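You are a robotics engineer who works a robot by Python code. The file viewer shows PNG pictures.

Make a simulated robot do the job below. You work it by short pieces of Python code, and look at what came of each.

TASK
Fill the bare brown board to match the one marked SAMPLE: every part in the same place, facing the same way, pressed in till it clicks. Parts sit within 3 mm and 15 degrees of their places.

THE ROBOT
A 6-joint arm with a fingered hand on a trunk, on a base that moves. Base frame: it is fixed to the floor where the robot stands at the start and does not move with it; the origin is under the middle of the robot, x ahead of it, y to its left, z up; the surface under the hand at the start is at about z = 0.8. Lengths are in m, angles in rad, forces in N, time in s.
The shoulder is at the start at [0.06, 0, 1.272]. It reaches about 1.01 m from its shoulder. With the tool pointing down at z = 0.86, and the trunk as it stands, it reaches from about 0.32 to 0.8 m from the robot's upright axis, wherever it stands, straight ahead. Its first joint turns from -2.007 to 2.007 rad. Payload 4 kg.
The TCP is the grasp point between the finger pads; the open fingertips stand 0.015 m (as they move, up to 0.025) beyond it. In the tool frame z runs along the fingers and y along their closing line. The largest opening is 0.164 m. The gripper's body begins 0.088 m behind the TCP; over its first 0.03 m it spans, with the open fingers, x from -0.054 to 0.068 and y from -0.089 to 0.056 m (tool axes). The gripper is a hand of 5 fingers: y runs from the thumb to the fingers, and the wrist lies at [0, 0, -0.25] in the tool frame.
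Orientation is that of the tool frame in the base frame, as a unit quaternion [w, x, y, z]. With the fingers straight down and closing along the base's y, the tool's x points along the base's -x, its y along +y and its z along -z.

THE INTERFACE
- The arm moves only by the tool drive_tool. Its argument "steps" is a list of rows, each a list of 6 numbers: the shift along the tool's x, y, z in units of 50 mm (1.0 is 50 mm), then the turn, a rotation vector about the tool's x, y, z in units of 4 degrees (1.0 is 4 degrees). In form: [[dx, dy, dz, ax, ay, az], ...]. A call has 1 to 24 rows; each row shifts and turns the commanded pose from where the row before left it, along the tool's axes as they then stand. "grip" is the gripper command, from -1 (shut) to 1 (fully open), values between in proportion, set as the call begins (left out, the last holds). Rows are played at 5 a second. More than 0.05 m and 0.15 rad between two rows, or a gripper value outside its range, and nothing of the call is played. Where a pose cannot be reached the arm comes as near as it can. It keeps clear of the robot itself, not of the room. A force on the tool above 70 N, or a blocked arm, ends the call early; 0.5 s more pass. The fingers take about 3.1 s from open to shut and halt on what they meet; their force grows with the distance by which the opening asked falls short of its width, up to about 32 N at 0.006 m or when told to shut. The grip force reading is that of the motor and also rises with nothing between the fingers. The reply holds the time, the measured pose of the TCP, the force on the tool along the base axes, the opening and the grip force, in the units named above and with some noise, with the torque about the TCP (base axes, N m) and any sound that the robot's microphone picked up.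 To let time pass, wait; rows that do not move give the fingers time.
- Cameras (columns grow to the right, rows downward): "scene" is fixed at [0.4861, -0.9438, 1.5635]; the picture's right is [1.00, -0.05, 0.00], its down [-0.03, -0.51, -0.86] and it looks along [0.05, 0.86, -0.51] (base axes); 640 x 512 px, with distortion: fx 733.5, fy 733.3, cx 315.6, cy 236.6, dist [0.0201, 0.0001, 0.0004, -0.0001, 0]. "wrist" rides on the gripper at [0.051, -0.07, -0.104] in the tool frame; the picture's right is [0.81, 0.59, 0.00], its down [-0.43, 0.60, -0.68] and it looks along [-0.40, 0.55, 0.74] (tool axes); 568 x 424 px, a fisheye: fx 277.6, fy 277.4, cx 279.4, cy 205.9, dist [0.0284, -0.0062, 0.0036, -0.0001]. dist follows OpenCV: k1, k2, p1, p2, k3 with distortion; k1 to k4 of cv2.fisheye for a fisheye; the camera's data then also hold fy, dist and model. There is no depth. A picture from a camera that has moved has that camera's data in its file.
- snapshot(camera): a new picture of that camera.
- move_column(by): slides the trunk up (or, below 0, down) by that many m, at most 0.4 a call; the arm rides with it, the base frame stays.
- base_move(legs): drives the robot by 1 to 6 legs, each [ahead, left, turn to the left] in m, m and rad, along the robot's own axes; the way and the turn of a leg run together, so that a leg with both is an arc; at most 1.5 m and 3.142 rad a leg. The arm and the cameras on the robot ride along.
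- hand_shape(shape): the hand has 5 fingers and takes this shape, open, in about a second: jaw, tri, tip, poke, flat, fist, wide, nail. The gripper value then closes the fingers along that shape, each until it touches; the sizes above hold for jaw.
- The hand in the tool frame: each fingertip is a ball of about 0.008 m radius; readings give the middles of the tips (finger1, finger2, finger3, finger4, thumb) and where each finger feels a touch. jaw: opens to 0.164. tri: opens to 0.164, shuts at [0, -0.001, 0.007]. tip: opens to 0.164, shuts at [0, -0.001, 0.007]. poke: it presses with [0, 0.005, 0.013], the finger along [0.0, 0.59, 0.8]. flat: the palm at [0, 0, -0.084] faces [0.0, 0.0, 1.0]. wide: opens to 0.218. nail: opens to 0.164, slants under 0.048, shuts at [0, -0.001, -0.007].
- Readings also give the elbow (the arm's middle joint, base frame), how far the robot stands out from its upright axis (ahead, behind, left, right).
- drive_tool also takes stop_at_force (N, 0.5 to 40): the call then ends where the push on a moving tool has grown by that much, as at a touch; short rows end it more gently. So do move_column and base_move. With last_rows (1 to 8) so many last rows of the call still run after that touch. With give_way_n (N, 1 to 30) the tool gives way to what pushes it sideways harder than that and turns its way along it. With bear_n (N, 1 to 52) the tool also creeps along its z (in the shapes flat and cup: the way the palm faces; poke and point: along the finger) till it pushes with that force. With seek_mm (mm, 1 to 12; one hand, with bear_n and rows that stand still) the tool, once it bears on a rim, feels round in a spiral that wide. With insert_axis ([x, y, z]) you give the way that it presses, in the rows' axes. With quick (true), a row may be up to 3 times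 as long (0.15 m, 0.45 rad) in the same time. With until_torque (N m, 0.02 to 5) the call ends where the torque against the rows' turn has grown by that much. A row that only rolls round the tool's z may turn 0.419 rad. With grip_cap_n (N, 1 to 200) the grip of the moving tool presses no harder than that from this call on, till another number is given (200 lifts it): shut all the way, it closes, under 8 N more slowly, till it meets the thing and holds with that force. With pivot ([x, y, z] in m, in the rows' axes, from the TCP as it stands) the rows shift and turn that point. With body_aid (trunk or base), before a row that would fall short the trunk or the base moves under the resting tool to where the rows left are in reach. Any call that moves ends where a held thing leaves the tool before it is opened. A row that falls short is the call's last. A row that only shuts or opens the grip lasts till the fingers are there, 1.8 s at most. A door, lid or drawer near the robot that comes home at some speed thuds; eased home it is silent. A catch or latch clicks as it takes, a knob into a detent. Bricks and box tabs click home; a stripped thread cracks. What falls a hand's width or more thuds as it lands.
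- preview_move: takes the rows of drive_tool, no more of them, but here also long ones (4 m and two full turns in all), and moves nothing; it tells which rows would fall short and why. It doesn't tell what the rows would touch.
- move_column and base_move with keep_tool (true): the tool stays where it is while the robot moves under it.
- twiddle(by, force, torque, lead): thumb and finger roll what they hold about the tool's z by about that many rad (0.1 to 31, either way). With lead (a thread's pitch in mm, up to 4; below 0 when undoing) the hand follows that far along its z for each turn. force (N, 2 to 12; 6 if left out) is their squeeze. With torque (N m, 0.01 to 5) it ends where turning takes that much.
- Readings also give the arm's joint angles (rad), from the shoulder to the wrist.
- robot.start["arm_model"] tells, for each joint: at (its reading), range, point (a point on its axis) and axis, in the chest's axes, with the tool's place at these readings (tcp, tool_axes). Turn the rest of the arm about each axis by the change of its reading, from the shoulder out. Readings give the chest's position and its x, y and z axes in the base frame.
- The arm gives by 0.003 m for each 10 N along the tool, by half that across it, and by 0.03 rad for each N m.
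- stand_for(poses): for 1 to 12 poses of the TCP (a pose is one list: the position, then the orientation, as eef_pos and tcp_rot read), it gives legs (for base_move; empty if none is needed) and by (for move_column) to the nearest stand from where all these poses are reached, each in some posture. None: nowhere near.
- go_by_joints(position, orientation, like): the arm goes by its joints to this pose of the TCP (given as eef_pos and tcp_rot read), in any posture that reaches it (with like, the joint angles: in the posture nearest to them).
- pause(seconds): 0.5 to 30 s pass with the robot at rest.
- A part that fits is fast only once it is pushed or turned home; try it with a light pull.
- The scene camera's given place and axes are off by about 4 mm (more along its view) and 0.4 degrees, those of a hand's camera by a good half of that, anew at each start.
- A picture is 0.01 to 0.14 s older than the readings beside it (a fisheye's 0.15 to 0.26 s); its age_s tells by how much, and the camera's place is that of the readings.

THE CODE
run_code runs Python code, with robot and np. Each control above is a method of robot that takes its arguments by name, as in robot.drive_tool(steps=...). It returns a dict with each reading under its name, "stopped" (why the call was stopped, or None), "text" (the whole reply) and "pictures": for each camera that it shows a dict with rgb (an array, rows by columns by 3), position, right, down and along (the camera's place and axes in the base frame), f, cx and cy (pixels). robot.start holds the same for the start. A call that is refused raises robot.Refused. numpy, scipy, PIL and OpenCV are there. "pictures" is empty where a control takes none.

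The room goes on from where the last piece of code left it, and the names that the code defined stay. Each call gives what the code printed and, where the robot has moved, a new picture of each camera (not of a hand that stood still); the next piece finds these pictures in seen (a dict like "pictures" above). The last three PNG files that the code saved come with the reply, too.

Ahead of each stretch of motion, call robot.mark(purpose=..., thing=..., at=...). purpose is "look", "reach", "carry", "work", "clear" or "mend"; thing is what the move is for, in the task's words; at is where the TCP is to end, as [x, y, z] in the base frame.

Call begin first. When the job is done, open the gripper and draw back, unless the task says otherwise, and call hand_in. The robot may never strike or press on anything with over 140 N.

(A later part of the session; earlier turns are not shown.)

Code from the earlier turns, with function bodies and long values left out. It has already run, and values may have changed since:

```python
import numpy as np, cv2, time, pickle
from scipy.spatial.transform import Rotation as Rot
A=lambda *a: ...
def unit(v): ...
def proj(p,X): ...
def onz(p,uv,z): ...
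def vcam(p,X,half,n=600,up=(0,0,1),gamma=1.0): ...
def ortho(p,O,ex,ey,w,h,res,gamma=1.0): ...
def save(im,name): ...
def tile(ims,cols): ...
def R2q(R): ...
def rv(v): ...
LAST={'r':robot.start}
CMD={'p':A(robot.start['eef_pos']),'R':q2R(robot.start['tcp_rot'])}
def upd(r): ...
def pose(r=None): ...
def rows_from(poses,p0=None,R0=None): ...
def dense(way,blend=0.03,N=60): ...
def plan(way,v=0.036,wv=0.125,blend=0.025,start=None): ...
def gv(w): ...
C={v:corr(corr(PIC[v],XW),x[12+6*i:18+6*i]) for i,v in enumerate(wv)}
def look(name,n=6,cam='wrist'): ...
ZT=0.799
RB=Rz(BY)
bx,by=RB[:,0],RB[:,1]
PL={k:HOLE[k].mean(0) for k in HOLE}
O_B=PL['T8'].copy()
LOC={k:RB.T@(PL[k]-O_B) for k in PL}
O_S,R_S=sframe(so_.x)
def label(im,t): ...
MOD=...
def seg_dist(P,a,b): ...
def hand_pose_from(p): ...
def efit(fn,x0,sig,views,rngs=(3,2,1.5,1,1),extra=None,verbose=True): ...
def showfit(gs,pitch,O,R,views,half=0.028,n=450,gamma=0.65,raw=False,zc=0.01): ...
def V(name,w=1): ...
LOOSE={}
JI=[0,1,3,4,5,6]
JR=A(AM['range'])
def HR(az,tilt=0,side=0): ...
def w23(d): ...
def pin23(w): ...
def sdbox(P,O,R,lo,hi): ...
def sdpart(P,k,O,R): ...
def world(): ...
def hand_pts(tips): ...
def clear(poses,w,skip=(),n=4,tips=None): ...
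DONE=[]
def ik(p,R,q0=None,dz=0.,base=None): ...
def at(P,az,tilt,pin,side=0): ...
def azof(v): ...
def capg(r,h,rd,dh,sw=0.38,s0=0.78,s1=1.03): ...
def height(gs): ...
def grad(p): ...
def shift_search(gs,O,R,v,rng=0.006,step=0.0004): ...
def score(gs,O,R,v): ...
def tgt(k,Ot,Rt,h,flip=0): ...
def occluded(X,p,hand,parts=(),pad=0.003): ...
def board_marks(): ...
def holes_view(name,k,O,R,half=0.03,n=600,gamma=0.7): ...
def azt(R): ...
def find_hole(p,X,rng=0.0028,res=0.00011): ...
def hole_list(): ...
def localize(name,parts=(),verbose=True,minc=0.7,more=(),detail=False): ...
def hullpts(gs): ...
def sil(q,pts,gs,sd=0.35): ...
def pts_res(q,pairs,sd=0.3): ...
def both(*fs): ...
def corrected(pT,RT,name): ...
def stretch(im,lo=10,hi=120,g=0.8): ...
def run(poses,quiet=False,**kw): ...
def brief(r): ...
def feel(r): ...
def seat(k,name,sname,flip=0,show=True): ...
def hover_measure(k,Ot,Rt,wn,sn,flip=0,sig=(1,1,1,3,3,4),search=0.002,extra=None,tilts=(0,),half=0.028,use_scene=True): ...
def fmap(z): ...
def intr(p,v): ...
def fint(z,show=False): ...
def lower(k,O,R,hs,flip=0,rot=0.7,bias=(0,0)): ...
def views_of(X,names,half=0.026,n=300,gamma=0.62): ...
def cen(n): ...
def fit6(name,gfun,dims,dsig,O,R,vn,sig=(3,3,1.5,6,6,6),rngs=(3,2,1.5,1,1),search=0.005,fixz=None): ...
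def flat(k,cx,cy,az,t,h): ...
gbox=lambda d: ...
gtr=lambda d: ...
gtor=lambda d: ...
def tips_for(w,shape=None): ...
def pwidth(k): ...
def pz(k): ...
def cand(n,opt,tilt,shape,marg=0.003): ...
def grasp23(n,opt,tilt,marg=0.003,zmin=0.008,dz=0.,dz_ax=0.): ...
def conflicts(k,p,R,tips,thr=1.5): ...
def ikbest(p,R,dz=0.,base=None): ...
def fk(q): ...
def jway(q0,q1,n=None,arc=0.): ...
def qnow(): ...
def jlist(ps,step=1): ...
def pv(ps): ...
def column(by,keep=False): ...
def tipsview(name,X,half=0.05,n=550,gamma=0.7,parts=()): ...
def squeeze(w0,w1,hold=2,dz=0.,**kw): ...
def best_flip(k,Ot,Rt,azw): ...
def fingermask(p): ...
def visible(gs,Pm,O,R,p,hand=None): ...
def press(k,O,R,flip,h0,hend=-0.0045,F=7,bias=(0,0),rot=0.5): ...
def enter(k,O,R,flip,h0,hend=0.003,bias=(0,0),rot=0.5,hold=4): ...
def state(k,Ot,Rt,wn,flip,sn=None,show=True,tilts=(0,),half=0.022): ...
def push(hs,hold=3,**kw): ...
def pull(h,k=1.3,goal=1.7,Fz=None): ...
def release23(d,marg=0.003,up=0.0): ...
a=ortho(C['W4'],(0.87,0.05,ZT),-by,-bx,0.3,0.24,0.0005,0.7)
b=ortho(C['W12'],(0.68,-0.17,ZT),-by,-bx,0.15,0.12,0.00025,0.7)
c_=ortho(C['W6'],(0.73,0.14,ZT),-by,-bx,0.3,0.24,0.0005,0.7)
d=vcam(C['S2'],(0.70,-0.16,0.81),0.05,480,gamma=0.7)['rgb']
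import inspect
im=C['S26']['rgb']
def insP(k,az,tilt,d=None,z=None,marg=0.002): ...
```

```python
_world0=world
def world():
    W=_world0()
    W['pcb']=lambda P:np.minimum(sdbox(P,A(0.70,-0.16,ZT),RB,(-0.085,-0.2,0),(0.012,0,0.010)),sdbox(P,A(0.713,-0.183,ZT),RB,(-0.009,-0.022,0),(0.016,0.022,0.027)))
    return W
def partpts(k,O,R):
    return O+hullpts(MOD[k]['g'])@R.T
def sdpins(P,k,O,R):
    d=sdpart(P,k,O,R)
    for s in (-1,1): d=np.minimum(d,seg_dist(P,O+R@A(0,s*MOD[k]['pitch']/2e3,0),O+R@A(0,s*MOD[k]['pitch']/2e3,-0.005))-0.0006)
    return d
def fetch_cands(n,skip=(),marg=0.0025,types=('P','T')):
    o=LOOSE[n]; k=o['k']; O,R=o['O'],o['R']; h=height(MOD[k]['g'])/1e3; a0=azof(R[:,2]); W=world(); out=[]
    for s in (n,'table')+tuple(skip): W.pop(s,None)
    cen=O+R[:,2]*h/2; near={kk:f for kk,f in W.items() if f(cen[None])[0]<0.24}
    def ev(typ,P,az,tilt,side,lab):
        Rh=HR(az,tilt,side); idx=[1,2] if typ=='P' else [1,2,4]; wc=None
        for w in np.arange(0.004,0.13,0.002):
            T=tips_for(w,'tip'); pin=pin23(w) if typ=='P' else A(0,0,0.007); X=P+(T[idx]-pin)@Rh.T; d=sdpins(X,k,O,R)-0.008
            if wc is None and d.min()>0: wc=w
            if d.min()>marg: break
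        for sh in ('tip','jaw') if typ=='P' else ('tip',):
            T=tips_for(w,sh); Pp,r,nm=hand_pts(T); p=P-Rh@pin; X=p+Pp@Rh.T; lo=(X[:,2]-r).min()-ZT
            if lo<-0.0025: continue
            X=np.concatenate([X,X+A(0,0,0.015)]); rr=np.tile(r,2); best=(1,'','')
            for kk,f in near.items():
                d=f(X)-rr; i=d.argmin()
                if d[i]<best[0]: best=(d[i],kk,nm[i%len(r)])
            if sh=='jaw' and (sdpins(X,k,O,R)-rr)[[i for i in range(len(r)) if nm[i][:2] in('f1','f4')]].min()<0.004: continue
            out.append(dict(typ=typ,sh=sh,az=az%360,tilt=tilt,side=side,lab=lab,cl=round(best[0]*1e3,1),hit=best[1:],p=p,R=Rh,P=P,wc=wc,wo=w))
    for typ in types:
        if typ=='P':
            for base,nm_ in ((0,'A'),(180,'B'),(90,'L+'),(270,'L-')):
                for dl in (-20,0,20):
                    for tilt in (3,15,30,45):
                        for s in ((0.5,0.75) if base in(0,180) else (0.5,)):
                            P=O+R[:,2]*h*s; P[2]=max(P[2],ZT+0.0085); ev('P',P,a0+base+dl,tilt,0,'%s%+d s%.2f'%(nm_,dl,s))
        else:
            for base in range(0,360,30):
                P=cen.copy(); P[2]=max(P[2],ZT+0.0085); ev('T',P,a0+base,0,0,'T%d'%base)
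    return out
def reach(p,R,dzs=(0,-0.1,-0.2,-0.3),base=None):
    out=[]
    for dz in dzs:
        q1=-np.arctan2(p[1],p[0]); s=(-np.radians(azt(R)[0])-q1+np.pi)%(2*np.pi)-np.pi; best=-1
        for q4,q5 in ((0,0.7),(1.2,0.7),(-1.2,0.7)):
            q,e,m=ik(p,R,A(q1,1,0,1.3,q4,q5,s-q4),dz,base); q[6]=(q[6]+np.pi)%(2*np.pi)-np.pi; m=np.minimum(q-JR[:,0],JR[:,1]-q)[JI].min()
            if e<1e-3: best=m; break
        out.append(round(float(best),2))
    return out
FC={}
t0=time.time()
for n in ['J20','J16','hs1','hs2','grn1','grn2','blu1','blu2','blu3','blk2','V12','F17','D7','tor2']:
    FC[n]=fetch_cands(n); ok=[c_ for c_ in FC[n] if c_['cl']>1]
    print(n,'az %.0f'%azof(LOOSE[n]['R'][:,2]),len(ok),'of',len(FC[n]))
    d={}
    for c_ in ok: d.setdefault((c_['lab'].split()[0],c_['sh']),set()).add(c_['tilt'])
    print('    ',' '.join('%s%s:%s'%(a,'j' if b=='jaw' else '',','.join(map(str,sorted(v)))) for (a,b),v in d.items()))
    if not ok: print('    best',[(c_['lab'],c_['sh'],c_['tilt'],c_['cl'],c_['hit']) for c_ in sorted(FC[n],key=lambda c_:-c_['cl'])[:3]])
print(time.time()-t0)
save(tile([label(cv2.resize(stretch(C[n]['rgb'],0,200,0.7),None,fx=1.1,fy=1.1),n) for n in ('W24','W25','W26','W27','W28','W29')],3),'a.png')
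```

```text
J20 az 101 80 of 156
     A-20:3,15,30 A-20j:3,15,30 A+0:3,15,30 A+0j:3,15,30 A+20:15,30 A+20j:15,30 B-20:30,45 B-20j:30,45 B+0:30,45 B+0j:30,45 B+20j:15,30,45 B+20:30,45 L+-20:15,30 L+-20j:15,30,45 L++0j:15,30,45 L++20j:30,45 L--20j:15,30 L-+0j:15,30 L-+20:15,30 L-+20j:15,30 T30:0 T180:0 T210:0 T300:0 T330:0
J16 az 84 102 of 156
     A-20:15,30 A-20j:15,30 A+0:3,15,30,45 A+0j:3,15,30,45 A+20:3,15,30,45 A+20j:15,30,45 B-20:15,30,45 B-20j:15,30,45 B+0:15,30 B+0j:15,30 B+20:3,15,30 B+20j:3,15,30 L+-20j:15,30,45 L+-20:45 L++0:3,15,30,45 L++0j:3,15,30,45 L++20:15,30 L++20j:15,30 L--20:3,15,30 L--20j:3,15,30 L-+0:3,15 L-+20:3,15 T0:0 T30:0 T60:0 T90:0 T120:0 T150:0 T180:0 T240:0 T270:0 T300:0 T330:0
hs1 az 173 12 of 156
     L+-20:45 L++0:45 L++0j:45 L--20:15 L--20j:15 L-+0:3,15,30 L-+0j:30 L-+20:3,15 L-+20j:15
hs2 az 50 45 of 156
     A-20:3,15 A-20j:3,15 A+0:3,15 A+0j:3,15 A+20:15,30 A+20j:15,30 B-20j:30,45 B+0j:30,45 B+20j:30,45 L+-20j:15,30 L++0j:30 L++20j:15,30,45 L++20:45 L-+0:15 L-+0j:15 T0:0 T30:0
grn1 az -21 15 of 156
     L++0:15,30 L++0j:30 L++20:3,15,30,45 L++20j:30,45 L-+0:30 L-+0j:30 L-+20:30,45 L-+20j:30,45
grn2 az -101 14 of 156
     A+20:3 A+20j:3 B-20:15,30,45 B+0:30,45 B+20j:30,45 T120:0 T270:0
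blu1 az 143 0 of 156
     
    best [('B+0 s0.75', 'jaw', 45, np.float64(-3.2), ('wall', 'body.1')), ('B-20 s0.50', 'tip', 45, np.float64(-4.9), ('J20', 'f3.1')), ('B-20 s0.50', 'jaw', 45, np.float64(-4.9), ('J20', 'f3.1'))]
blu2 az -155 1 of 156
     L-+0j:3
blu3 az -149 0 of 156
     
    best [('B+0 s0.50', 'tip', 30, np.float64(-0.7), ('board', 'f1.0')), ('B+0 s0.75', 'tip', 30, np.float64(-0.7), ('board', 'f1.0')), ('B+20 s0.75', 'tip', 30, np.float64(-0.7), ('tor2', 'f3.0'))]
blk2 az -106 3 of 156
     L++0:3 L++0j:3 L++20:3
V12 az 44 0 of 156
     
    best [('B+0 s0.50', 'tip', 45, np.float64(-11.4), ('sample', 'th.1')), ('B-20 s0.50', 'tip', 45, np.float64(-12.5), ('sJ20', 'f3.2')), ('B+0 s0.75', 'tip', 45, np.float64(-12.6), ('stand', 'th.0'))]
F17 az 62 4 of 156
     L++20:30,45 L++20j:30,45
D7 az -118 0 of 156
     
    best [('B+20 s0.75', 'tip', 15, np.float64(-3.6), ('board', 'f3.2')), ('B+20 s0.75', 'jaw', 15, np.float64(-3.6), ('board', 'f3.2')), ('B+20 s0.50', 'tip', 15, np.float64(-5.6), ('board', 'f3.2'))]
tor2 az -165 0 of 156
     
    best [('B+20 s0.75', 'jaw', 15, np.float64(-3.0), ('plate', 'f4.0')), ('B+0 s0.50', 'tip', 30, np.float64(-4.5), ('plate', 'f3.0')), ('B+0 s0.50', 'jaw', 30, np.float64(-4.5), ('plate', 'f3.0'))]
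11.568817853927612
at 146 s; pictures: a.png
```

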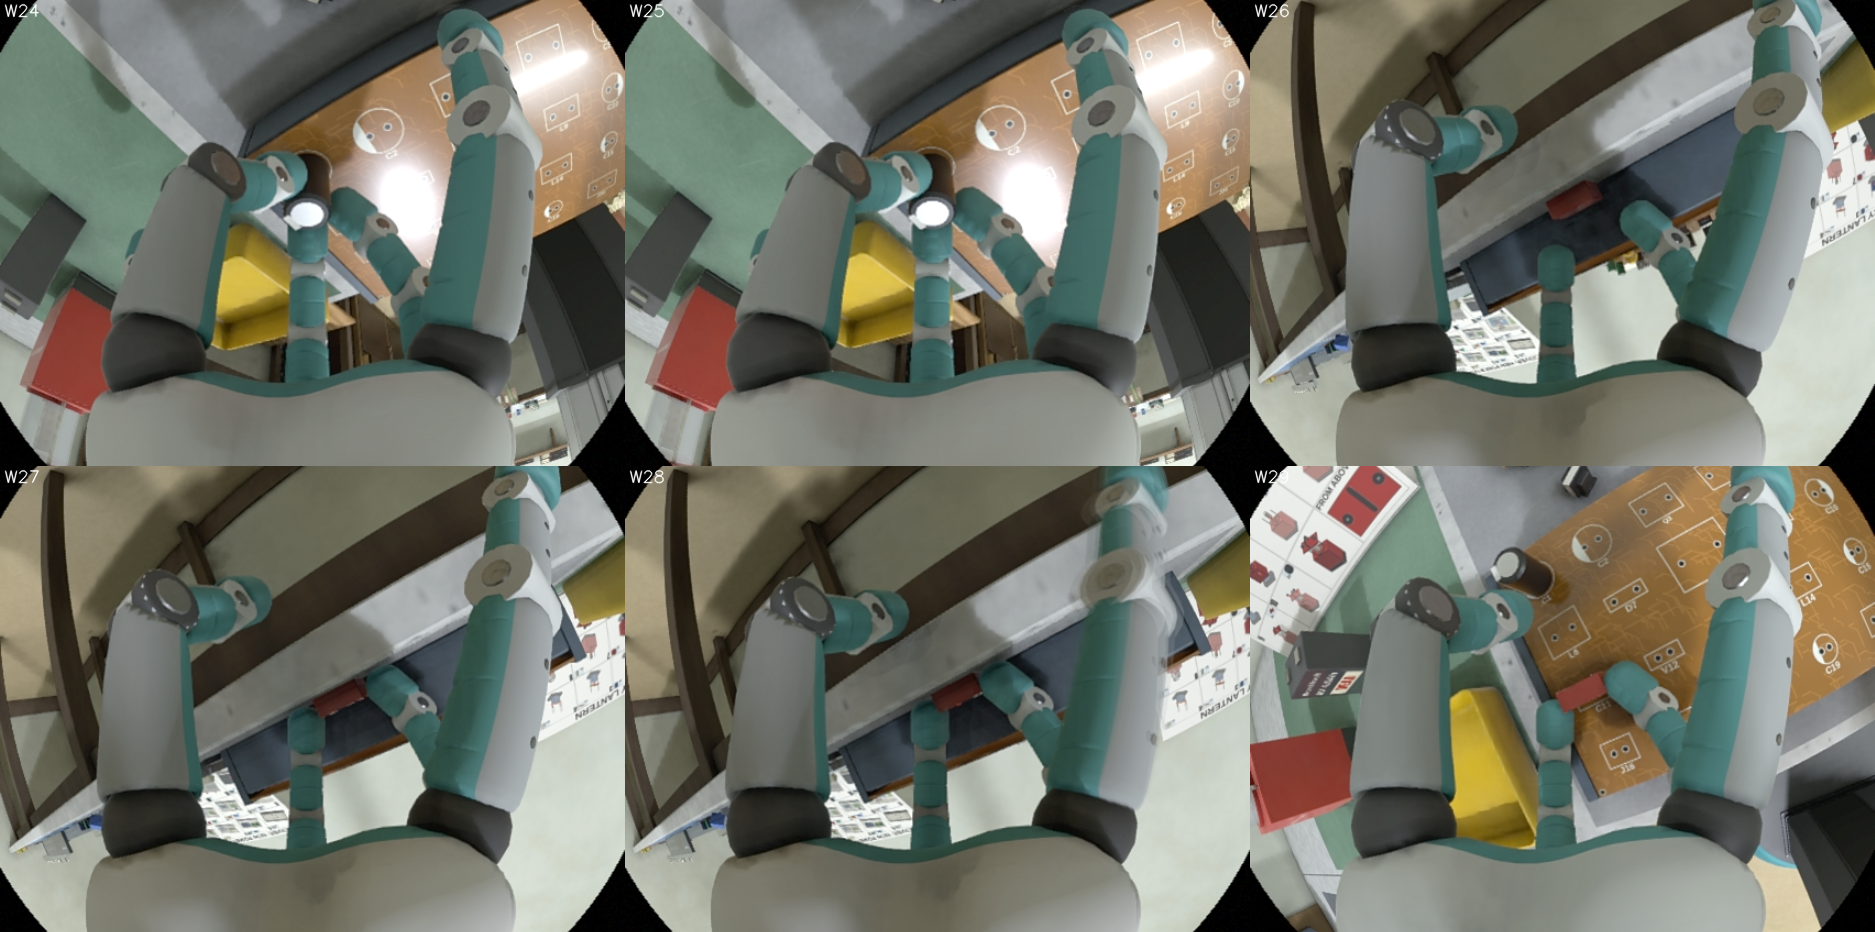

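```python
def iks(p,R,dz=0.,base=None,neg=False):
    """joint solution on the positive or negative wrist branch"""
    b=A(base[:2]) if base is not None else A(0,0); r=LAST['r']; cp=A(r['chest position'])[:2]+b
    W=p-R[:,2]*0.25; q1=-np.arctan2(W[1]-cp[1],W[0]-cp[0]-0.06); s=(-np.radians(azt(R)[0])-q1+np.pi)%(2*np.pi)-np.pi
    for q4,q5 in ((0,0.7),(1.2,0.7),(-1.2,0.7),(0,-0.7),(2.4,0.7),(-2.4,0.7)):
        q,e,m=ik(p,R,A(q1,1,0,1.5,q4,q5,s-q4),dz,base)
        if e<1e-3 and q[3]>0:
            if (q[5]<0)!=neg: q[4]+=np.pi; q[5]*=-1; q[6]+=np.pi; q=ik(p,R,q,dz,base)[0]
            for j in (4,6): q[j]=(q[j]+np.pi)%(2*np.pi)-np.pi
            return q,np.minimum(q-JR[:,0],JR[:,1]-q)[JI].min()
    return None,-9
def stat(byy,bxx=-88,z=0.008): return O_B+RB@A(bxx/1e3,byy/1e3,z)
KP={}
KP['back5']=(at(stat(5),7,-45,pin23(0.05)),True)
KP['back-84']=(at(stat(-84),7,-38,pin23(0.053)),True)
KP['back-40']=(at(stat(-40),7,-58,pin23(0.032)),True)
for k,az,t in (('J20',7,52),('J16',7,42),('C2',187,45),('C5',187,36),('Q4',187,48),('L14',187,45),('C15',7,32),('C10',7,36),('C5',7,36)):
    KP['%s/%d'%(k,az)]=(at(PL[k]+A(0,0,pz(k)),az,t,pin23(w23(pwidth(k)))),False)
for n,az,t in (('J20',281,30),('J16',264,20),('hs2',230,35),('blk2',254,15),('blk2',74,3),('blu2',205,20),('hs1',83,15),('T8',200,10)):
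    o=LOOSE[n]; KP['f%s/%d'%(n,az)]=(at(o['O']+o['R'][:,2]*0.01+A(0,0,0.002),az,t,pin23(0.045)),False)
for base in ((0,0,0),(0.07,-0.03,0),(0.11,-0.05,0)):
    print(base,'dz=',(0.08,0,-0.08,-0.16,-0.24))
    for nm,((p,R),neg) in KP.items():
        o=[iks(p,R,dz,base,neg) for dz in (0.08,0,-0.08,-0.16,-0.24)]
        print('  %-10s'%nm,[round(float(m),2) if q is not None else None for q,m in o],None if o[1][0] is None else np.round(o[1][0][JI],2))
```

```text
(0, 0, 0) dz= (0.08, 0, -0.08, -0.16, -0.24)
  back5      [0.41, 0.41, 0.24, 0.07, -0.05] [-1.14  1.35  2.13  0.79 -1.    0.35]
  back-84    [0.34, 0.28, 0.08, -0.09, -0.21] [-0.81  1.34  2.29  0.46 -1.07  0.34]
  back-40    [0.13, 0.11, 0.11, 0.05, -0.11] [-1.14  1.52  2.1   0.84 -1.31  0.42]
  J20/7      [0.11, 0.12, 0.09, 0.02, -0.09] [-0.36  1.39  1.36  0.19  1.29  0.09]
  J16/7      [0.21, 0.22, 0.19, 0.12, 0.02] [-0.67  1.39  1.25  0.39  1.19  0.27]
  C2/187     [0.44, 0.46, 0.48, 0.38, 0.32] [-0.84  1.16  1.94 -2.4   0.75 -0.04]
  C5/187     [0.03, 0.05, 0.09, 0.19, 0.17] [-0.47  1.11  2.08 -2.82  0.68  0.03]
  Q4/187     [0.18, 0.19, 0.22, 0.21, 0.14] [-0.64  1.19  2.07 -2.67  0.94  0.07]
  L14/187    [0.25, 0.26, 0.19, 0.06, -0.03] [-0.78  1.21  2.2  -2.61  1.01  0.19]
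  C15/7      [0.55, 0.52, 0.45, 0.35, 0.22] [-0.36  1.21  1.59  0.16  0.89  0.1 ]
  C10/7      [0.33, 0.32, 0.27, 0.18, 0.07] [-0.33  1.3   1.37  0.14  1.09  0.11]
  C5/7       [0.2, 0.21, 0.17, 0.09, -0.01] [-0.32  1.37  1.19  0.13  1.2   0.12]
  fJ20/281   [None, None, None, 0.18, 0.14] None
  fJ16/264   [None, None, None, None, 0.12] None
  fhs2/230   [None, None, 0.66, 0.74, 0.69] None
  fblk2/254  [None, None, None, None, None] None
  fblk2/74   [None, None, None, None, None] None
  fblu2/205  [None, None, 0.29, 0.29, 0.28] None
  fhs1/83    [0.55, 0.62, 0.61, 0.55, 0.46] [-0.19  1.51  0.95 -0.35  0.79 -1.  ]
  fT8/200    [None, 0.29, 0.42, 0.42, 0.41] [0.13 1.8  0.33 0.11 0.86 2.59]
(0.07, -0.03, 0) dz= (0.08, 0, -0.08, -0.16, -0.24)
  back5      [0.5, 0.45, 0.25, 0.09, -0.02] [-1.43  1.34  2.12  1.04 -0.91  0.4 ]
  back-84    [0.42, 0.26, 0.06, -0.12, -0.25] [-1.2   1.35  2.31  0.7  -1.    0.55]
  back-40    [0.27, 0.26, 0.26, 0.07, -0.09] [-1.5   1.51  2.09  1.15 -1.15  0.49]
  J20/7      [0.27, 0.26, 0.22, 0.14, 0.02] [-0.46  1.33  1.56  0.29  1.15  0.09]
  J16/7      [0.33, 0.33, 0.29, 0.21, 0.11] [-0.79  1.33  1.39  0.49  1.09  0.29]
  C2/187     [0.6, 0.58, 0.43, 0.32, 0.26] [-1.03  1.16  1.98 -2.23  0.78  0.  ]
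  C5/187     [0.15, 0.17, 0.22, 0.11, 0.05] [-0.67  1.12  2.19 -2.69  0.77  0.12]
  Q4/187     [0.35, 0.36, 0.25, 0.13, 0.05] [-0.86  1.19  2.14 -2.5   0.99  0.16]
  L14/187    [0.4, 0.33, 0.15, 0.01, -0.08] [-1.06  1.22  2.24 -2.4   1.    0.3 ]
  C15/7      [0.68, 0.65, 0.57, 0.46, 0.32] [-0.47  1.16  1.76  0.27  0.77  0.1 ]
  C10/7      [0.49, 0.46, 0.4, 0.3, 0.17] [-0.43  1.22  1.58  0.22  0.95  0.12]
  C5/7       [0.38, 0.37, 0.31, 0.22, 0.1] [-0.41  1.27  1.44  0.2   1.05  0.14]
  fJ20/281   [None, 0.45, 0.45, 0.42, 0.35] [0.03 1.62 0.79 0.64 0.97 0.92]
  fJ16/264   [None, 0.5, 0.54, 0.5, 0.43] [0.07 1.7  0.56 0.45 0.92 1.32]
  fhs2/230   [0.54, 0.91, 0.91, 0.89, 0.84] [0.02 1.55 0.97 1.18 0.5  1.22]
  fblk2/254  [None, None, None, None, 0.21] None
  fblk2/74   [None, None, None, None, None] None
  fblu2/205  [0.26, 0.32, 0.31, 0.29, 0.25] [-0.18  1.55  0.88  0.24  0.38  2.68]
  fhs1/83    [0.78, 0.78, 0.75, 0.68, 0.58] [-0.26  1.37  1.28 -0.42  0.63 -0.83]
  fT8/200    [0.44, 0.45, 0.44, 0.42, 0.4] [0.1  1.45 1.06 0.17 0.48 2.55]
(0.11, -0.05, 0) dz= (0.08, 0, -0.08, -0.16, -0.24)
  back5      [0.37, 0.37, 0.29, 0.14, 0.02] [-1.58  1.33  2.08  1.21 -0.85  0.37]
  back-84    [0.5, 0.27, 0.07, -0.1, -0.22] [-1.43  1.34  2.29  0.86 -0.9   0.62]
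  back-40    [0.27, 0.27, 0.27, 0.11, -0.04] [-1.68  1.49  2.05  1.32 -1.07  0.46]
  J20/7      [0.34, 0.33, 0.28, 0.2, 0.08] [-0.54  1.31  1.64  0.37  1.09  0.09]
  J16/7      [0.38, 0.37, 0.33, 0.25, 0.15] [-0.87  1.31  1.44  0.56  1.04  0.3 ]
  C2/187     [0.61, 0.58, 0.43, 0.32, 0.26] [-1.15  1.16  1.99 -2.12  0.79  0.  ]
  C5/187     [0.24, 0.27, 0.18, 0.06, -0.0] [-0.81  1.12  2.23 -2.6   0.8   0.18]
  Q4/187     [0.41, 0.4, 0.24, 0.11, 0.03] [-1.01  1.19  2.16 -2.38  0.98  0.2 ]
  L14/187    [0.44, 0.33, 0.15, 0.01, -0.08] [-1.23  1.22  2.23 -2.26  0.96  0.34]
  C15/7      [0.75, 0.71, 0.59, 0.5, 0.36] [-0.56  1.14  1.84  0.35  0.71  0.1 ]
  C10/7      [0.56, 0.53, 0.46, 0.36, 0.22] [-0.5   1.19  1.68  0.29  0.88  0.13]
  C5/7       [0.46, 0.44, 0.38, 0.28, 0.16] [-0.48  1.24  1.54  0.25  0.97  0.15]
  fJ20/281   [0.53, 0.57, 0.56, 0.52, 0.44] [0.   1.5  1.06 0.72 0.84 0.82]
  fJ16/264   [0.5, 0.68, 0.67, 0.62, 0.54] [0.05 1.53 0.93 0.54 0.74 1.22]
  fhs2/230   [0.87, 0.96, 0.96, 0.94, 0.91] [-0.02  1.46  1.19  1.44  0.45  0.96]
  fblk2/254  [None, None, 0.49, 0.48, 0.42] None
  fblk2/74   [None, None, 0.28, 0.33, 0.27] None
  fblu2/205  [0.3, 0.34, 0.31, 0.26, 0.21] [-0.23  1.46  1.1   0.29  0.25  2.66]
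  fhs1/83    [0.86, 0.85, 0.81, 0.73, 0.62] [-0.31  1.32  1.42 -0.45  0.56 -0.73]
  fT8/200    [0.47, 0.48, 0.45, 0.42, 0.39] [0.07 1.36 1.27 0.21 0.36 2.53]
at 146 s; pictures: none, as the robot has not moved
```

```python
for b in ((0.11,-0.05),(0.13,-0.06)):
  print(b)
  for nm,((p,R),neg) in KP.items():
    r=robot.stand_for(poses=[[float(x) for x in np.r_[p-A(b[0],b[1],0),R2q(R)]]]); print('  ',nm,{k:v for k,v in r.items() if k in('legs','by')})
print(C['W26']['position'],C['W27']['position'])
ims=[]
for n in ('W26','W27'):
    p=C[n]; ims.append(label(vcam(p,p['position']+A(0.35,-0.25,-0.6),0.75,800,gamma=0.6)['rgb'],n))
save(tile(ims,2),'a.png')
```

```text
(0.11, -0.05)
   back5 {'legs': [], 'by': 0.0}
   back-84 {'legs': [], 'by': 0.0}
   back-40 {'legs': [], 'by': 0.0}
   J20/7 {'legs': [], 'by': 0.0}
   J16/7 {'legs': [], 'by': -0.1}
   C2/187 {'legs': [], 'by': 0.0}
   C5/187 {'legs': [], 'by': 0.0}
   Q4/187 {'legs': [], 'by': 0.0}
   L14/187 {'legs': [], 'by': 0.0}
   C15/7 {'legs': [], 'by': 0.0}
   C10/7 {'legs': [], 'by': 0.0}
   C5/7 {'legs': [], 'by': 0.0}
   fJ20/281 {'legs': [[0.075, 0.0, 0.0]], 'by': -0.1}
   fJ16/264 {'legs': [[0.075, 0.0, 0.0]], 'by': -0.1}
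   fhs2/230 {'legs': [[0.075, 0.0, 0.0]], 'by': 0.0}
   fblk2/254 {'legs': [[0.15, 0.075, 0.0]], 'by': -0.1}
   fblk2/74 {'legs': [[0.15, 0.075, 0.0]], 'by': -0.1}
   fblu2/205 {'legs': [[0.075, 0.075, 0.0]], 'by': 0.0}
   fhs1/83 {'legs': [], 'by': -0.1}
   fT8/200 {'legs': [[0.075, 0.0, 0.0]], 'by': 0.0}
(0.13, -0.06)
   back5 {'legs': [], 'by': 0.0}
   back-84 {'legs': [], 'by': 0.0}
   back-40 {'legs': [], 'by': 0.0}
   J20/7 {'legs': [], 'by': 0.0}
   J16/7 {'legs': [], 'by': -0.1}
   C2/187 {'legs': [], 'by': 0.0}
   C5/187 {'legs': [], 'by': 0.0}
   Q4/187 {'legs': [], 'by': 0.0}
   L14/187 {'legs': [], 'by': 0.0}
   C15/7 {'legs': [], 'by': 0.0}
   C10/7 {'legs': [], 'by': 0.0}
   C5/7 {'legs': [], 'by': 0.0}
   fJ20/281 {'legs': [[0.075, 0.0, 0.0]], 'by': 0.0}
   fJ16/264 {'legs': [[0.075, 0.0, 0.0]], 'by': -0.1}
   fhs2/230 {'legs': [], 'by': -0.1}
   fblk2/254 {'legs': [[0.15, 0.075, 0.0]], 'by': -0.1}
   fblk2/74 {'legs': [[0.15, 0.075, 0.0]], 'by': -0.1}
   fblu2/205 {'legs': [[0.075, 0.0, 0.0]], 'by': 0.0}
   fhs1/83 {'legs': [], 'by': 0.0}
   fT8/200 {'legs': [], 'by': -0.1}
[0.1754 0.2751 0.8309] [0.1762 0.2737 0.8142]
at 146 s; pictures: scene, wrist, a.png
```

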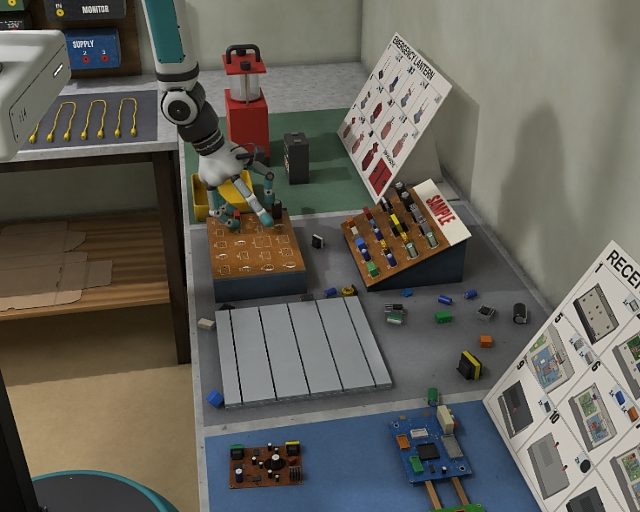

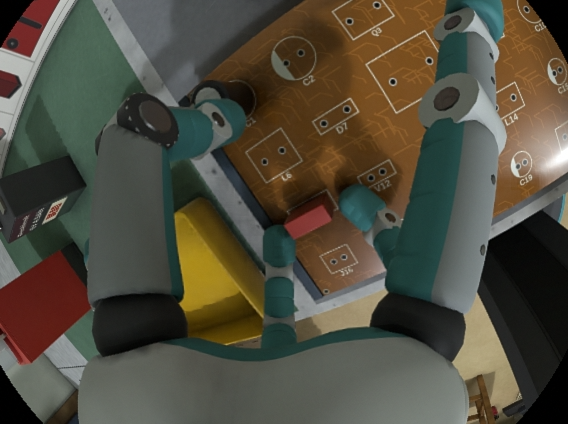

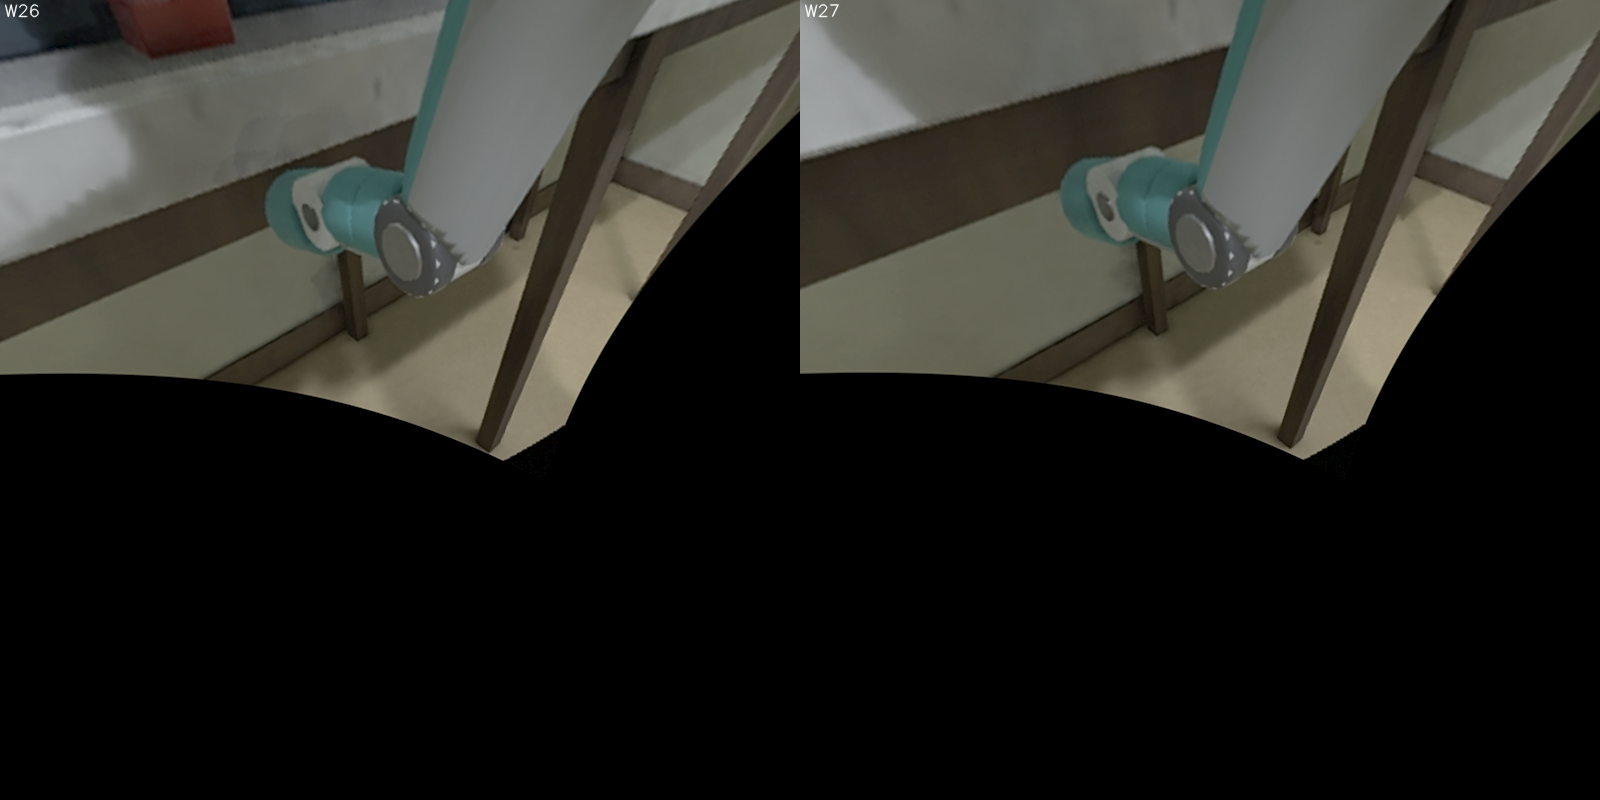

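```python
q=vcam(C['W26'],C['W26']['position']+A(0.35,-0.25,-0.6),0.75,800); print('leg',onz(q,(490,449),0),'back leg',onz(q,(358,338),0))
def pvw(way):
    t=robot.preview_move(steps=rows_from(way))['text']; print('  ',t.split('fingertips')[0].strip()[:600])
b=A(0.12,-0.05,0)
for nm in ('fJ20/281','fJ16/264','fhs2/230','fblk2/254','fblu2/205','fT8/200'):
    p,R=KP[nm][0]; print(nm); mid=(A(0.55,0.2,0.95),HR(200,0))
    pvw([(CMD['p']+A(0,0,0.05),CMD['R']),mid,(p-b+A(0,0,0.05),R),(p-b,R)])
```

```text
leg [ 0.4168 -0.1622  0.    ] back leg [ 0.9107 -0.1009  0.    ]
fJ20/281
   would fall short: row 3, 4 (row 3: joint 6 at its end (1 is at the shoulder); short by 0.138 m and 1.518 rad; another posture of the arm reaches the last pose; with body_aid the robot looks for a place from which the rows are in reach)
fJ16/264
   would fall short: row 3, 4 (row 3: joint 6 at its end (1 is at the shoulder); short by 0.221 m and 1.169 rad; another posture of the arm reaches the last pose; with body_aid the robot looks for a place from which the rows are in reach)
fhs2/230
   would fall short: row 3, 4 (row 3: joint 6 at its end (1 is at the shoulder); short by 0.204 m and 0.803 rad; another posture of the arm reaches the last pose; with body_aid the robot looks for a place from which the rows are in reach)
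fblk2/254
   would fall short: row 3, 4 (row 3: joint 6 at its end (1 is at the shoulder); short by 0.252 m and 0.995 rad; the last pose is in reach with the trunk moved by -0.05 m; with body_aid the robot looks for a place from which the rows are in reach)
fblu2/205
   would fall short: row 3, 4 (row 3: joint 6 at its end (1 is at the shoulder); short by 0.168 m and 0.332 rad; another posture of the arm reaches the last pose; with body_aid the robot looks for a place from which the rows are in reach)
fT8/200
   would fall short: row 3, 4 (row 3: joint 6 at its end (1 is at the shoulder); short by 0.259 m and 0.192 rad; another posture of the arm reaches the last pose; with body_aid the robot looks for a place from which the rows are in reach)
at 146 s; pictures: scene, wrist
```

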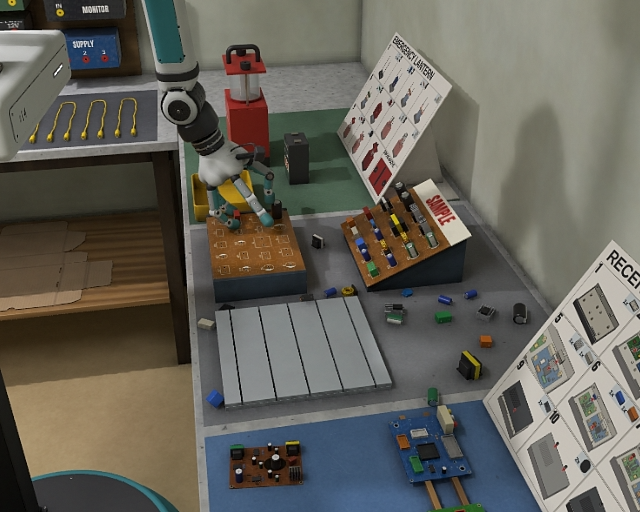

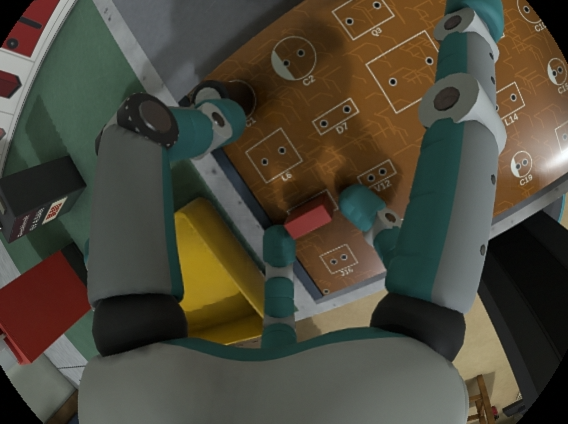

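```python
print('leg top px',proj(q,A(0.417,-0.162,0.70)))
for nm in ('back5','back-84','back-40','L14/187','C5/187','fJ20/281','fJ16/264','fhs2/230','fblu2/205','fblk2/254'):
    (p,R),neg=KP[nm]; print('  %-10s'%nm,[round(float(iks(p,R,dz,(0.10,0,0),neg)[1]),2) for dz in (0.08,0.04,0,-0.08)])
ps=plan([(CMD['p']+A(0,0,0.065),CMD['R'])],v=0.025)
print(clear(ps[1:],0.069,n=4))
robot.mark(purpose='clear',thing='C11',at=list(ps[-1][0]))
r=run(ps)
look('W36',6); localize('W36'); seat('C11','W36',None,show=False); seat('C1','W36',None,show=False)
robot.mark(purpose='reach',thing='green terminal J20',at=list(CMD['p']+A(0.10,0,0)))
r=upd(robot.base_move(legs=[[0.10,0,0]])); print(r['text'])
```

```text
leg top px [629.2532  90.0439]
  back5      [0.41, 0.41, 0.39, 0.19]
  back-84    [0.38, 0.32, 0.21, -0.0]
  back-40    [0.3, 0.3, 0.3, 0.21]
  L14/187    [0.33, 0.33, 0.25, 0.07]
  C5/187     [0.1, 0.11, 0.11, 0.12]
  fJ20/281   [0.45, 0.5, 0.51, 0.51]
  fJ16/264   [-9.0, 0.57, 0.6, 0.6]
  fhs2/230   [0.79, 0.91, 0.91, 0.91]
  fblu2/205  [0.46, 0.49, 0.5, 0.47]
  fblk2/254  [-9.0, -9.0, -9.0, 0.41]
[(9.6, 'bC11', 'f3.0', 0), (24.2, 'bC1', 'th.0', 0), (24.3, 'board', 'f3.0', 0), (61.1, 'bin', 'f3.1', 0)]
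t 147.5 p [0.4256 0.3469 0.9392] err [-0.7 -0.2 -0.2] F [0.3, -0.6, -0.7] w 0.0646 gf 0.0  {}
localize n 16 ['C15', 'C2', 'D7', 'J16', 'J20', 'L6', 'Q3', 'Q4', 'T8', 'V12'] shift mm [ 2.09 -0.31  0.33] rot mrad [-2.3 -4.5 -3.5] px med 0.07 max 0.54
seat C11 gap -1.1 tilt -1.9 -2.7 off 0.1 -0.3 yaw -0.3 score 0.65
seat C1 gap -0.9 tilt -1.2 0.3 off -0.2 -0.7 yaw 0.4 score 0.79
t: 149.2
eef_pos: [0.5268, 0.347, 0.9386]
tcp_rot: [-0.165, 0.721, -0.656, 0.148]
wrist_force: [0.3, 0.1, 0.3]
moment: [0.01, 0.02, -0.06]
width: 0.0646
grasp_force: 0.2
shape: tip
fingertips: [[0.1126, -0.0357, -0.0112], [0.0251, 0.0331, 0.0071], [-0.0247, 0.0324, 0.0068], [-0.1116, -0.0371, -0.0114], [-0.0006, -0.0406, 0.0062]]
joint angles: [-0.915, 0.918, 0.0, 2.028, -1.925, 0.342, -0.428]
elbow: [0.3483, 0.2406, 1.5568]
trunk travel left (down, up): [-0.899, 0.091]
robot x, y, heading: [0.1013, 0.002, -0.003]
stands out: [0.483, 0.308, 0.474, 0.308]
chest position: [0.1021, 0.0033, 1.3719]
chest axes: [[1.0, -0.0001, -0.0014], [0.0, 1.0, -0.0025], [0.0014, 0.0025, 1.0]]
at 149 s; pictures: scene, wrist
```

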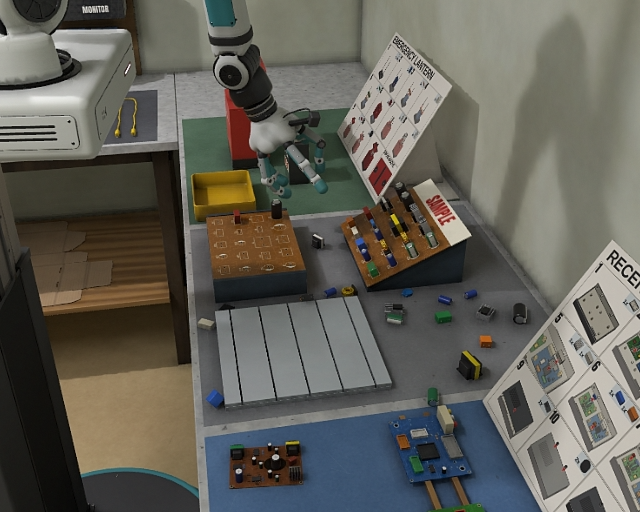

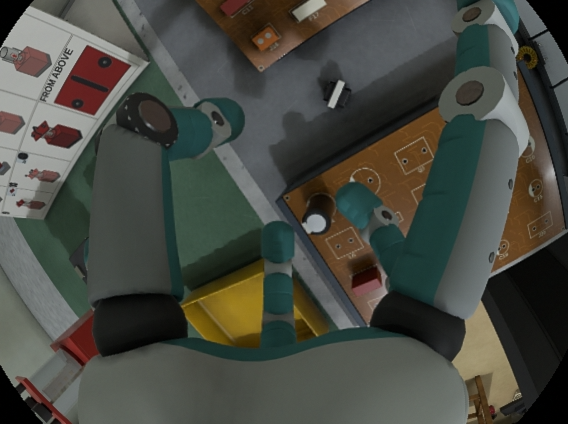

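```python
CMD['p']=CMD['p']+A(0.1013,-0.0002,0)
look('W37',8); look('S27',8,'scene'); localize('W37')
hp,hR=hand_pose_from(C['W37']); print('hand-cmd',np.round((hp-CMD['p'])*1e3,1))
for tilt in (15,20,25,30,35):
    P,az,wc,wo=grasp23('J20','B',tilt,dz_ax=-0.002); p,R=at(P,az,tilt,pin23(wo)); print(tilt,P,az,wc,wo,clear([(p,R),(p+A(0,0,0.02),R)],wo,skip=['J20'],n=4))
def jsim(q1,w,skip=(),n=3,N=24):
    q0=qnow(); ps=[fk(q0+s*(q1-q0)) for s in np.linspace(0,1,N)]; print('  joint path: z min %.3f'%min(p[2] for p,_ in ps),'clear',clear(ps,w,skip,n)); return ps
def goj(p,R,q):
    r=upd(robot.go_by_joints(position=[float(x) for x in p],orientation=[float(x) for x in R2q(R)],like=[float(x) for x in q]))
    CMD['p'],CMD['R']=(A(p),R) if not r['stopped'] else pose(r); brief(r); print('  q',r['joint angles']); return r
P,az,wc,wo=grasp23('J20','B',27,dz_ax=-0.002); p,R=at(P+A(0,0,0.04),az,27,pin23(wo)); q1,m=iks(p,R); print(q1,m,qnow())
ps=jsim(q1,0.065); print(np.round([a for a,_ in ps[::3]],3))
```

```text
localize n 9 ['C15', 'C19', 'C2', 'J20', 'L6', 'Q3', 'm'] shift mm [-0.62  0.21  0.46] rot mrad [-2.   0.3 -0.7] px med 0.07 max 0.15
hand-cmd [-0.7  1.8 -1.3]
15 [0.7598 0.0556 0.807 ] 280.88723925191135 0.05256073494385846 0.06276828853351481 [(-4.4, 'sample', 'th.1', 0), (-0.0, 'table', 'f2.0', 0), (12.3, 'sC5', 'th.2', 1), (15.0, 'stand', 'th.2', 0)]
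20 [0.7598 0.0556 0.807 ] 280.88723925191135 0.05256073494385846 0.06276828853351481 [(-0.0, 'table', 'f2.0', 0), (2.9, 'sample', 'th.1', 0), (18.3, 'hs2', 'f2.1', 0), (19.0, 'sC5', 'th.2', 1)]
25 [0.7598 0.0556 0.807 ] 280.88723925191135 0.05256073494385846 0.06276828853351481 [(-0.0, 'table', 'f2.0', 0), (8.9, 'sample', 'th.1', 0), (18.2, 'hs2', 'f2.1', 0), (25.0, 'blu1', 'th.0', 0)]
30 [0.7598 0.0556 0.807 ] 280.88723925191135 0.05256073494385846 0.06276828853351481 [(-0.0, 'table', 'f2.0', 0), (14.7, 'sample', 'th.1', 0), (18.2, 'hs2', 'f2.1', 0), (25.1, 'blu1', 'f2.0', 0)]
35 [0.7598 0.0556 0.807 ] 280.88723925191135 0.05256073494385846 0.06276828853351481 [(-0.0, 'table', 'f2.0', 0), (18.2, 'hs2', 'f2.1', 0), (19.2, 'sample', 'th.0', 1), (21.9, 'J16', 'f2.2', 0)]
[0.0542 1.3822 0.     1.1514 0.6366 0.8394 0.8392] 0.574323405394228 [-0.9101  0.9222  0.      2.0174 -1.8989  0.337  -0.4587]
  joint path: z min 0.858 clear [(-18.4, 'stand', 'f1.0', 20), (-11.3, 'sC5', 'f1.1', 20), (-10.8, 'sample', 'f1.1', 21)]
[[0.528 0.347 0.939]
 [0.593 0.295 0.931]
 [0.634 0.234 0.919]
 [0.654 0.177 0.903]
 [0.661 0.134 0.885]
 [0.667 0.109 0.869]
 [0.684 0.098 0.859]
 [0.72  0.091 0.86 ]]
at 149 s; pictures: none, as the robot has not moved
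```

```python
src='''
def solve_pos(qq,P):
    for it in range(30):
        e=fk(qq)[0]-P
        if np.linalg.norm(e)<2e-5: break
        J=np.array([(fk(qq+np.eye(7)[j]*1e-5)[0]-P-e)/1e-5 for j in (0,1,3)]).T; d=-J.T@np.linalg.solve(J@J.T+1e-5*np.eye(3),e); qq[[0,1,3]]+=d*min(1,0.2/abs(d).max())
    return qq
def timed(P,Rs,v=0.04,wv=0.135,nmax=24,extra=None):
    """dense poses -> rows with an easy start and end"""
    Q=Rot.from_matrix(np.array(Rs)); d=np.maximum(np.linalg.norm(np.diff(P,axis=0),axis=1)/v,(Q[:-1].inv()*Q[1:]).magnitude()/wv)
    if extra is not None: d=np.maximum(d,extra)
    s=np.r_[0,np.cumsum(d)]; T=s[-1]; n=min(nmax,max(2,int(np.ceil(T+1.7))))
    wts=np.minimum(np.minimum(np.arange(n)+.8,n-np.arange(n)-.3)/2.2,1.); out=[]
    for x in np.cumsum(wts)/wts.sum()*T:
        i=min(max(np.searchsorted(s,x)-1,0),len(s)-2); f=np.clip((x-s[i])/max(s[i+1]-s[i],1e-12),0,1)
        out.append((P[i]+f*(P[i+1]-P[i]),Q[i].as_matrix()@rv((Q[i].inv()*Q[i+1]).as_rotvec()*f)))
    out[-1]=(P[-1],Rs[-1]); return out
def jpath(p1,R1,q1,via=(),pin=None,s0=0.0,s1=1.0,blend=0.04,N=70,start=None,v=0.04,wv=0.135,nmax=24):
    """the point pin of the hand goes along via; the wrist joints go evenly from share s0 to s1 of the way"""
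    p0,R0_,q0=start or (CMD['p'],CMD['R'],qnow()); pin=A(0,0,0) if pin is None else pin; I=np.eye(3)
    X,_=dense([(p0+R0_@pin,I)]+[(A(x),I) for x in via]+[(p1+R1@pin,I)],blend); X=X[np.round(np.linspace(0,len(X)-1,N)).astype(int)]
    u=np.clip((np.linspace(0,1,N)-s0)/(s1-s0),0,1); u=0.5*u+0.5*(3*u*u-2*u**3); P=[];Rs=[];Qs=[]; q=q0.copy()
    for x,s in zip(X,u):
        q=q.copy(); q[4:]=q0[4:]+s*(q1[4:]-q0[4:])
        for it in range(3): q=solve_pos(q,x-fk(q)[1]@pin)
        R=fk(q)[1]; P.append(x-R@pin); Rs.append(R); Qs.append(q)
    P[0],Rs[0],P[-1],Rs[-1]=p0,R0_,p1,R1
    return timed(np.array(P),Rs,v,wv,nmax,abs(np.diff(Qs,axis=0)).max(1)/0.25)
def isquick(ps):
    r=A(rows_from(ps)); return bool(np.linalg.norm(r[:,:3],axis=1).max()>0.99 or np.linalg.norm(r[:,3:],axis=1).max()*np.radians(4)>0.148)
def go(ps,**kw):
    if isquick(ps): kw['quick']=True
    r=run(ps,**kw); print('  q',r['joint angles']); return r
def chk(ps,w,skip=(),n=3,prev=True,shape=None):
    r=A(rows_from(ps)); dn=[]; last=(CMD['p'],CMD['R'])
    for p,R in ps:
        for s in (0.33,0.67,1): dn.append((last[0]+s*(p-last[0]),last[1]@rv(s*Rot.from_matrix(last[1].T@R).as_rotvec())))
        last=(p,R)
    print(len(ps),'rows, max %.0f mm %.2f rad'%(np.linalg.norm(r[:,:3],axis=1).max()*50,np.linalg.norm(r[:,3:],axis=1).max()*np.radians(4)),'clear',[(a,b,c_,d//3) for a,b,c_,d in clear(dn,w,skip,n,tips=tips_for(w,shape))])
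    if prev: pv(ps)
'''
open('lib14.py','w').write(src); exec(src)
ps=jpath(p,R,q1,via=[(0.55,0.16,0.96),(0.66,0.02,0.93),(0.76,0.04,0.89)],pin=pin23(wo),s1=0.9)
chk(ps,0.065); print(jlist(ps,3))
```

```text
24 rows, max 42 mm 0.22 rad clear [(14.3, 'sample', 'th.0', 23), (29.3, 'J20', 'f2.0', 23), (30.1, 'sC5', 'th.1', 23)]
  preview: every row is in reach
[[-0.89  0.91  2.03 -1.86  0.35 -0.44]
 [-0.78  0.85  2.11 -1.53  0.41 -0.27]
 [-0.67  0.82  2.11 -1.16  0.48 -0.08]
 [-0.54  0.83  2.06 -0.81  0.55  0.1 ]
 [-0.39  0.88  1.93 -0.47  0.62  0.27]
 [-0.21  0.94  1.79 -0.14  0.69  0.44]
 [-0.03  1.02  1.64  0.19  0.75  0.61]
 [ 0.08  1.21  1.35  0.59  0.83  0.81]]
at 149 s; pictures: scene, wrist
```

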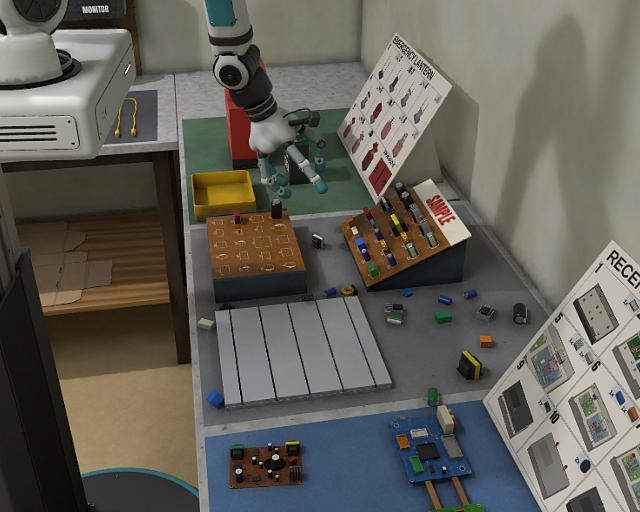

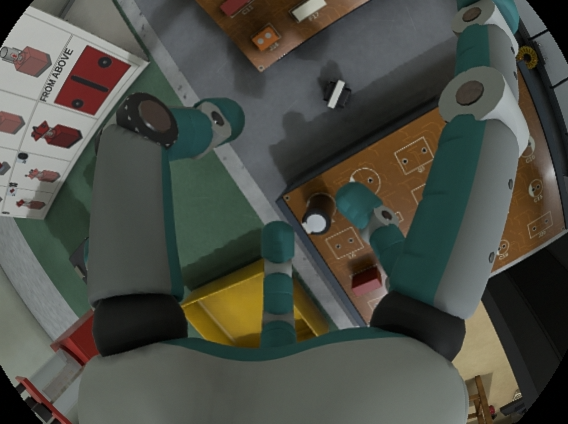

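```python
p,R=at(P+A(0.003,-0.016,0.035),az,27,pin23(wo)); q1,m=iks(p,R)
ps=jpath(p,R,q1,via=[(0.55,0.16,0.96),(0.66,0.0,0.93),(0.76,0.015,0.885)],pin=pin23(wo),s1=0.9)
chk(ps,0.065,prev=False)
robot.mark(purpose='reach',thing='green terminal J20',at=list(p))
r=go(ps,grip=gv(wo+0.003))
look('W38',10); look('S28',8,'scene')
def onmat(n,wn,others=(),z=None,sig=(3,3,0.6,2,2,6),search=0.005,show=True,half=0.028,extra=None,rngs=(3,2,1.5,1,1)):
    o=LOOSE[n]; k=o['k']; gs=MOD[k]['g']; hh=height(gs); vs=[V(wn)]+[V(v) for v in others]; O,R=o['O'],o['R']; c0=O+R[:,2]*hh/2e3; c00=c0.copy()
    if search:
        d=shift_search(gs,O,R,vs[0],search)[0]; al=unit(c0-vs[0][0]['position']); c0=c0+d-al*d[2]/al[2]
    def fn(x):
        Rr=rv(np.radians(x[3:6]))@R; return gs,c0+A(x[:3])/1e3-Rr[:,2]*hh/2e3,Rr
    x=efit(fn,np.zeros(6),sig,vs,rngs=rngs,verbose=False,extra=(lambda x:extra(*fn(x)[1:])) if extra else None); _,O2,R2=fn(x); o.update(O=O2,R=R2); c=O2+R2[:,2]*hh/2e3
    print(n,'centre',c,'moved',np.round((c-c00)*1e3,1),'az %.1f'%azof(R2[:,2]),'pitch %.1f roll %.1f'%(np.degrees(np.arcsin(R2[2,2])),np.degrees(np.arcsin(R2[2,1]))),'score %.2f'%score(gs,O2,R2,vs[0]))
    ims=showfit(gs,MOD[k]['pitch'],O2,R2,vs,n=400,half=half,zc=hh/2e3,raw=True)
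    if show: save(tile(ims,len(ims)),'a.png')
    return ims
onmat('J20','W38',['S28'])
save(cv2.resize(C['W38']['rgb'],None,fx=2.5,fy=2.5,interpolation=cv2.INTER_CUBIC),'b.png')
```

```text
24 rows, max 44 mm 0.22 rad clear [(25.6, 'J20', 'f2.0', 23), (29.1, 'sample', 'th.0', 23), (34.6, 'table', 'f2.0', 23)]
t 154.5 p [0.7585 0.0643 0.861 ] err [ 0.4 -0.1 -1.7] F [-0.7, -0.7, -0.5] w 0.0651 gf 0.1  {}
  q [0.077, 1.396, 0.0, 1.134, 0.628, 0.846, 0.829]
J20 centre [0.7588 0.0546 0.8052] moved [-1.1 -0.2  0.2] az 104.0 pitch -2.0 roll 1.0 score 0.56
at 154 s; pictures: scene, wrist, a.png, b.png
```

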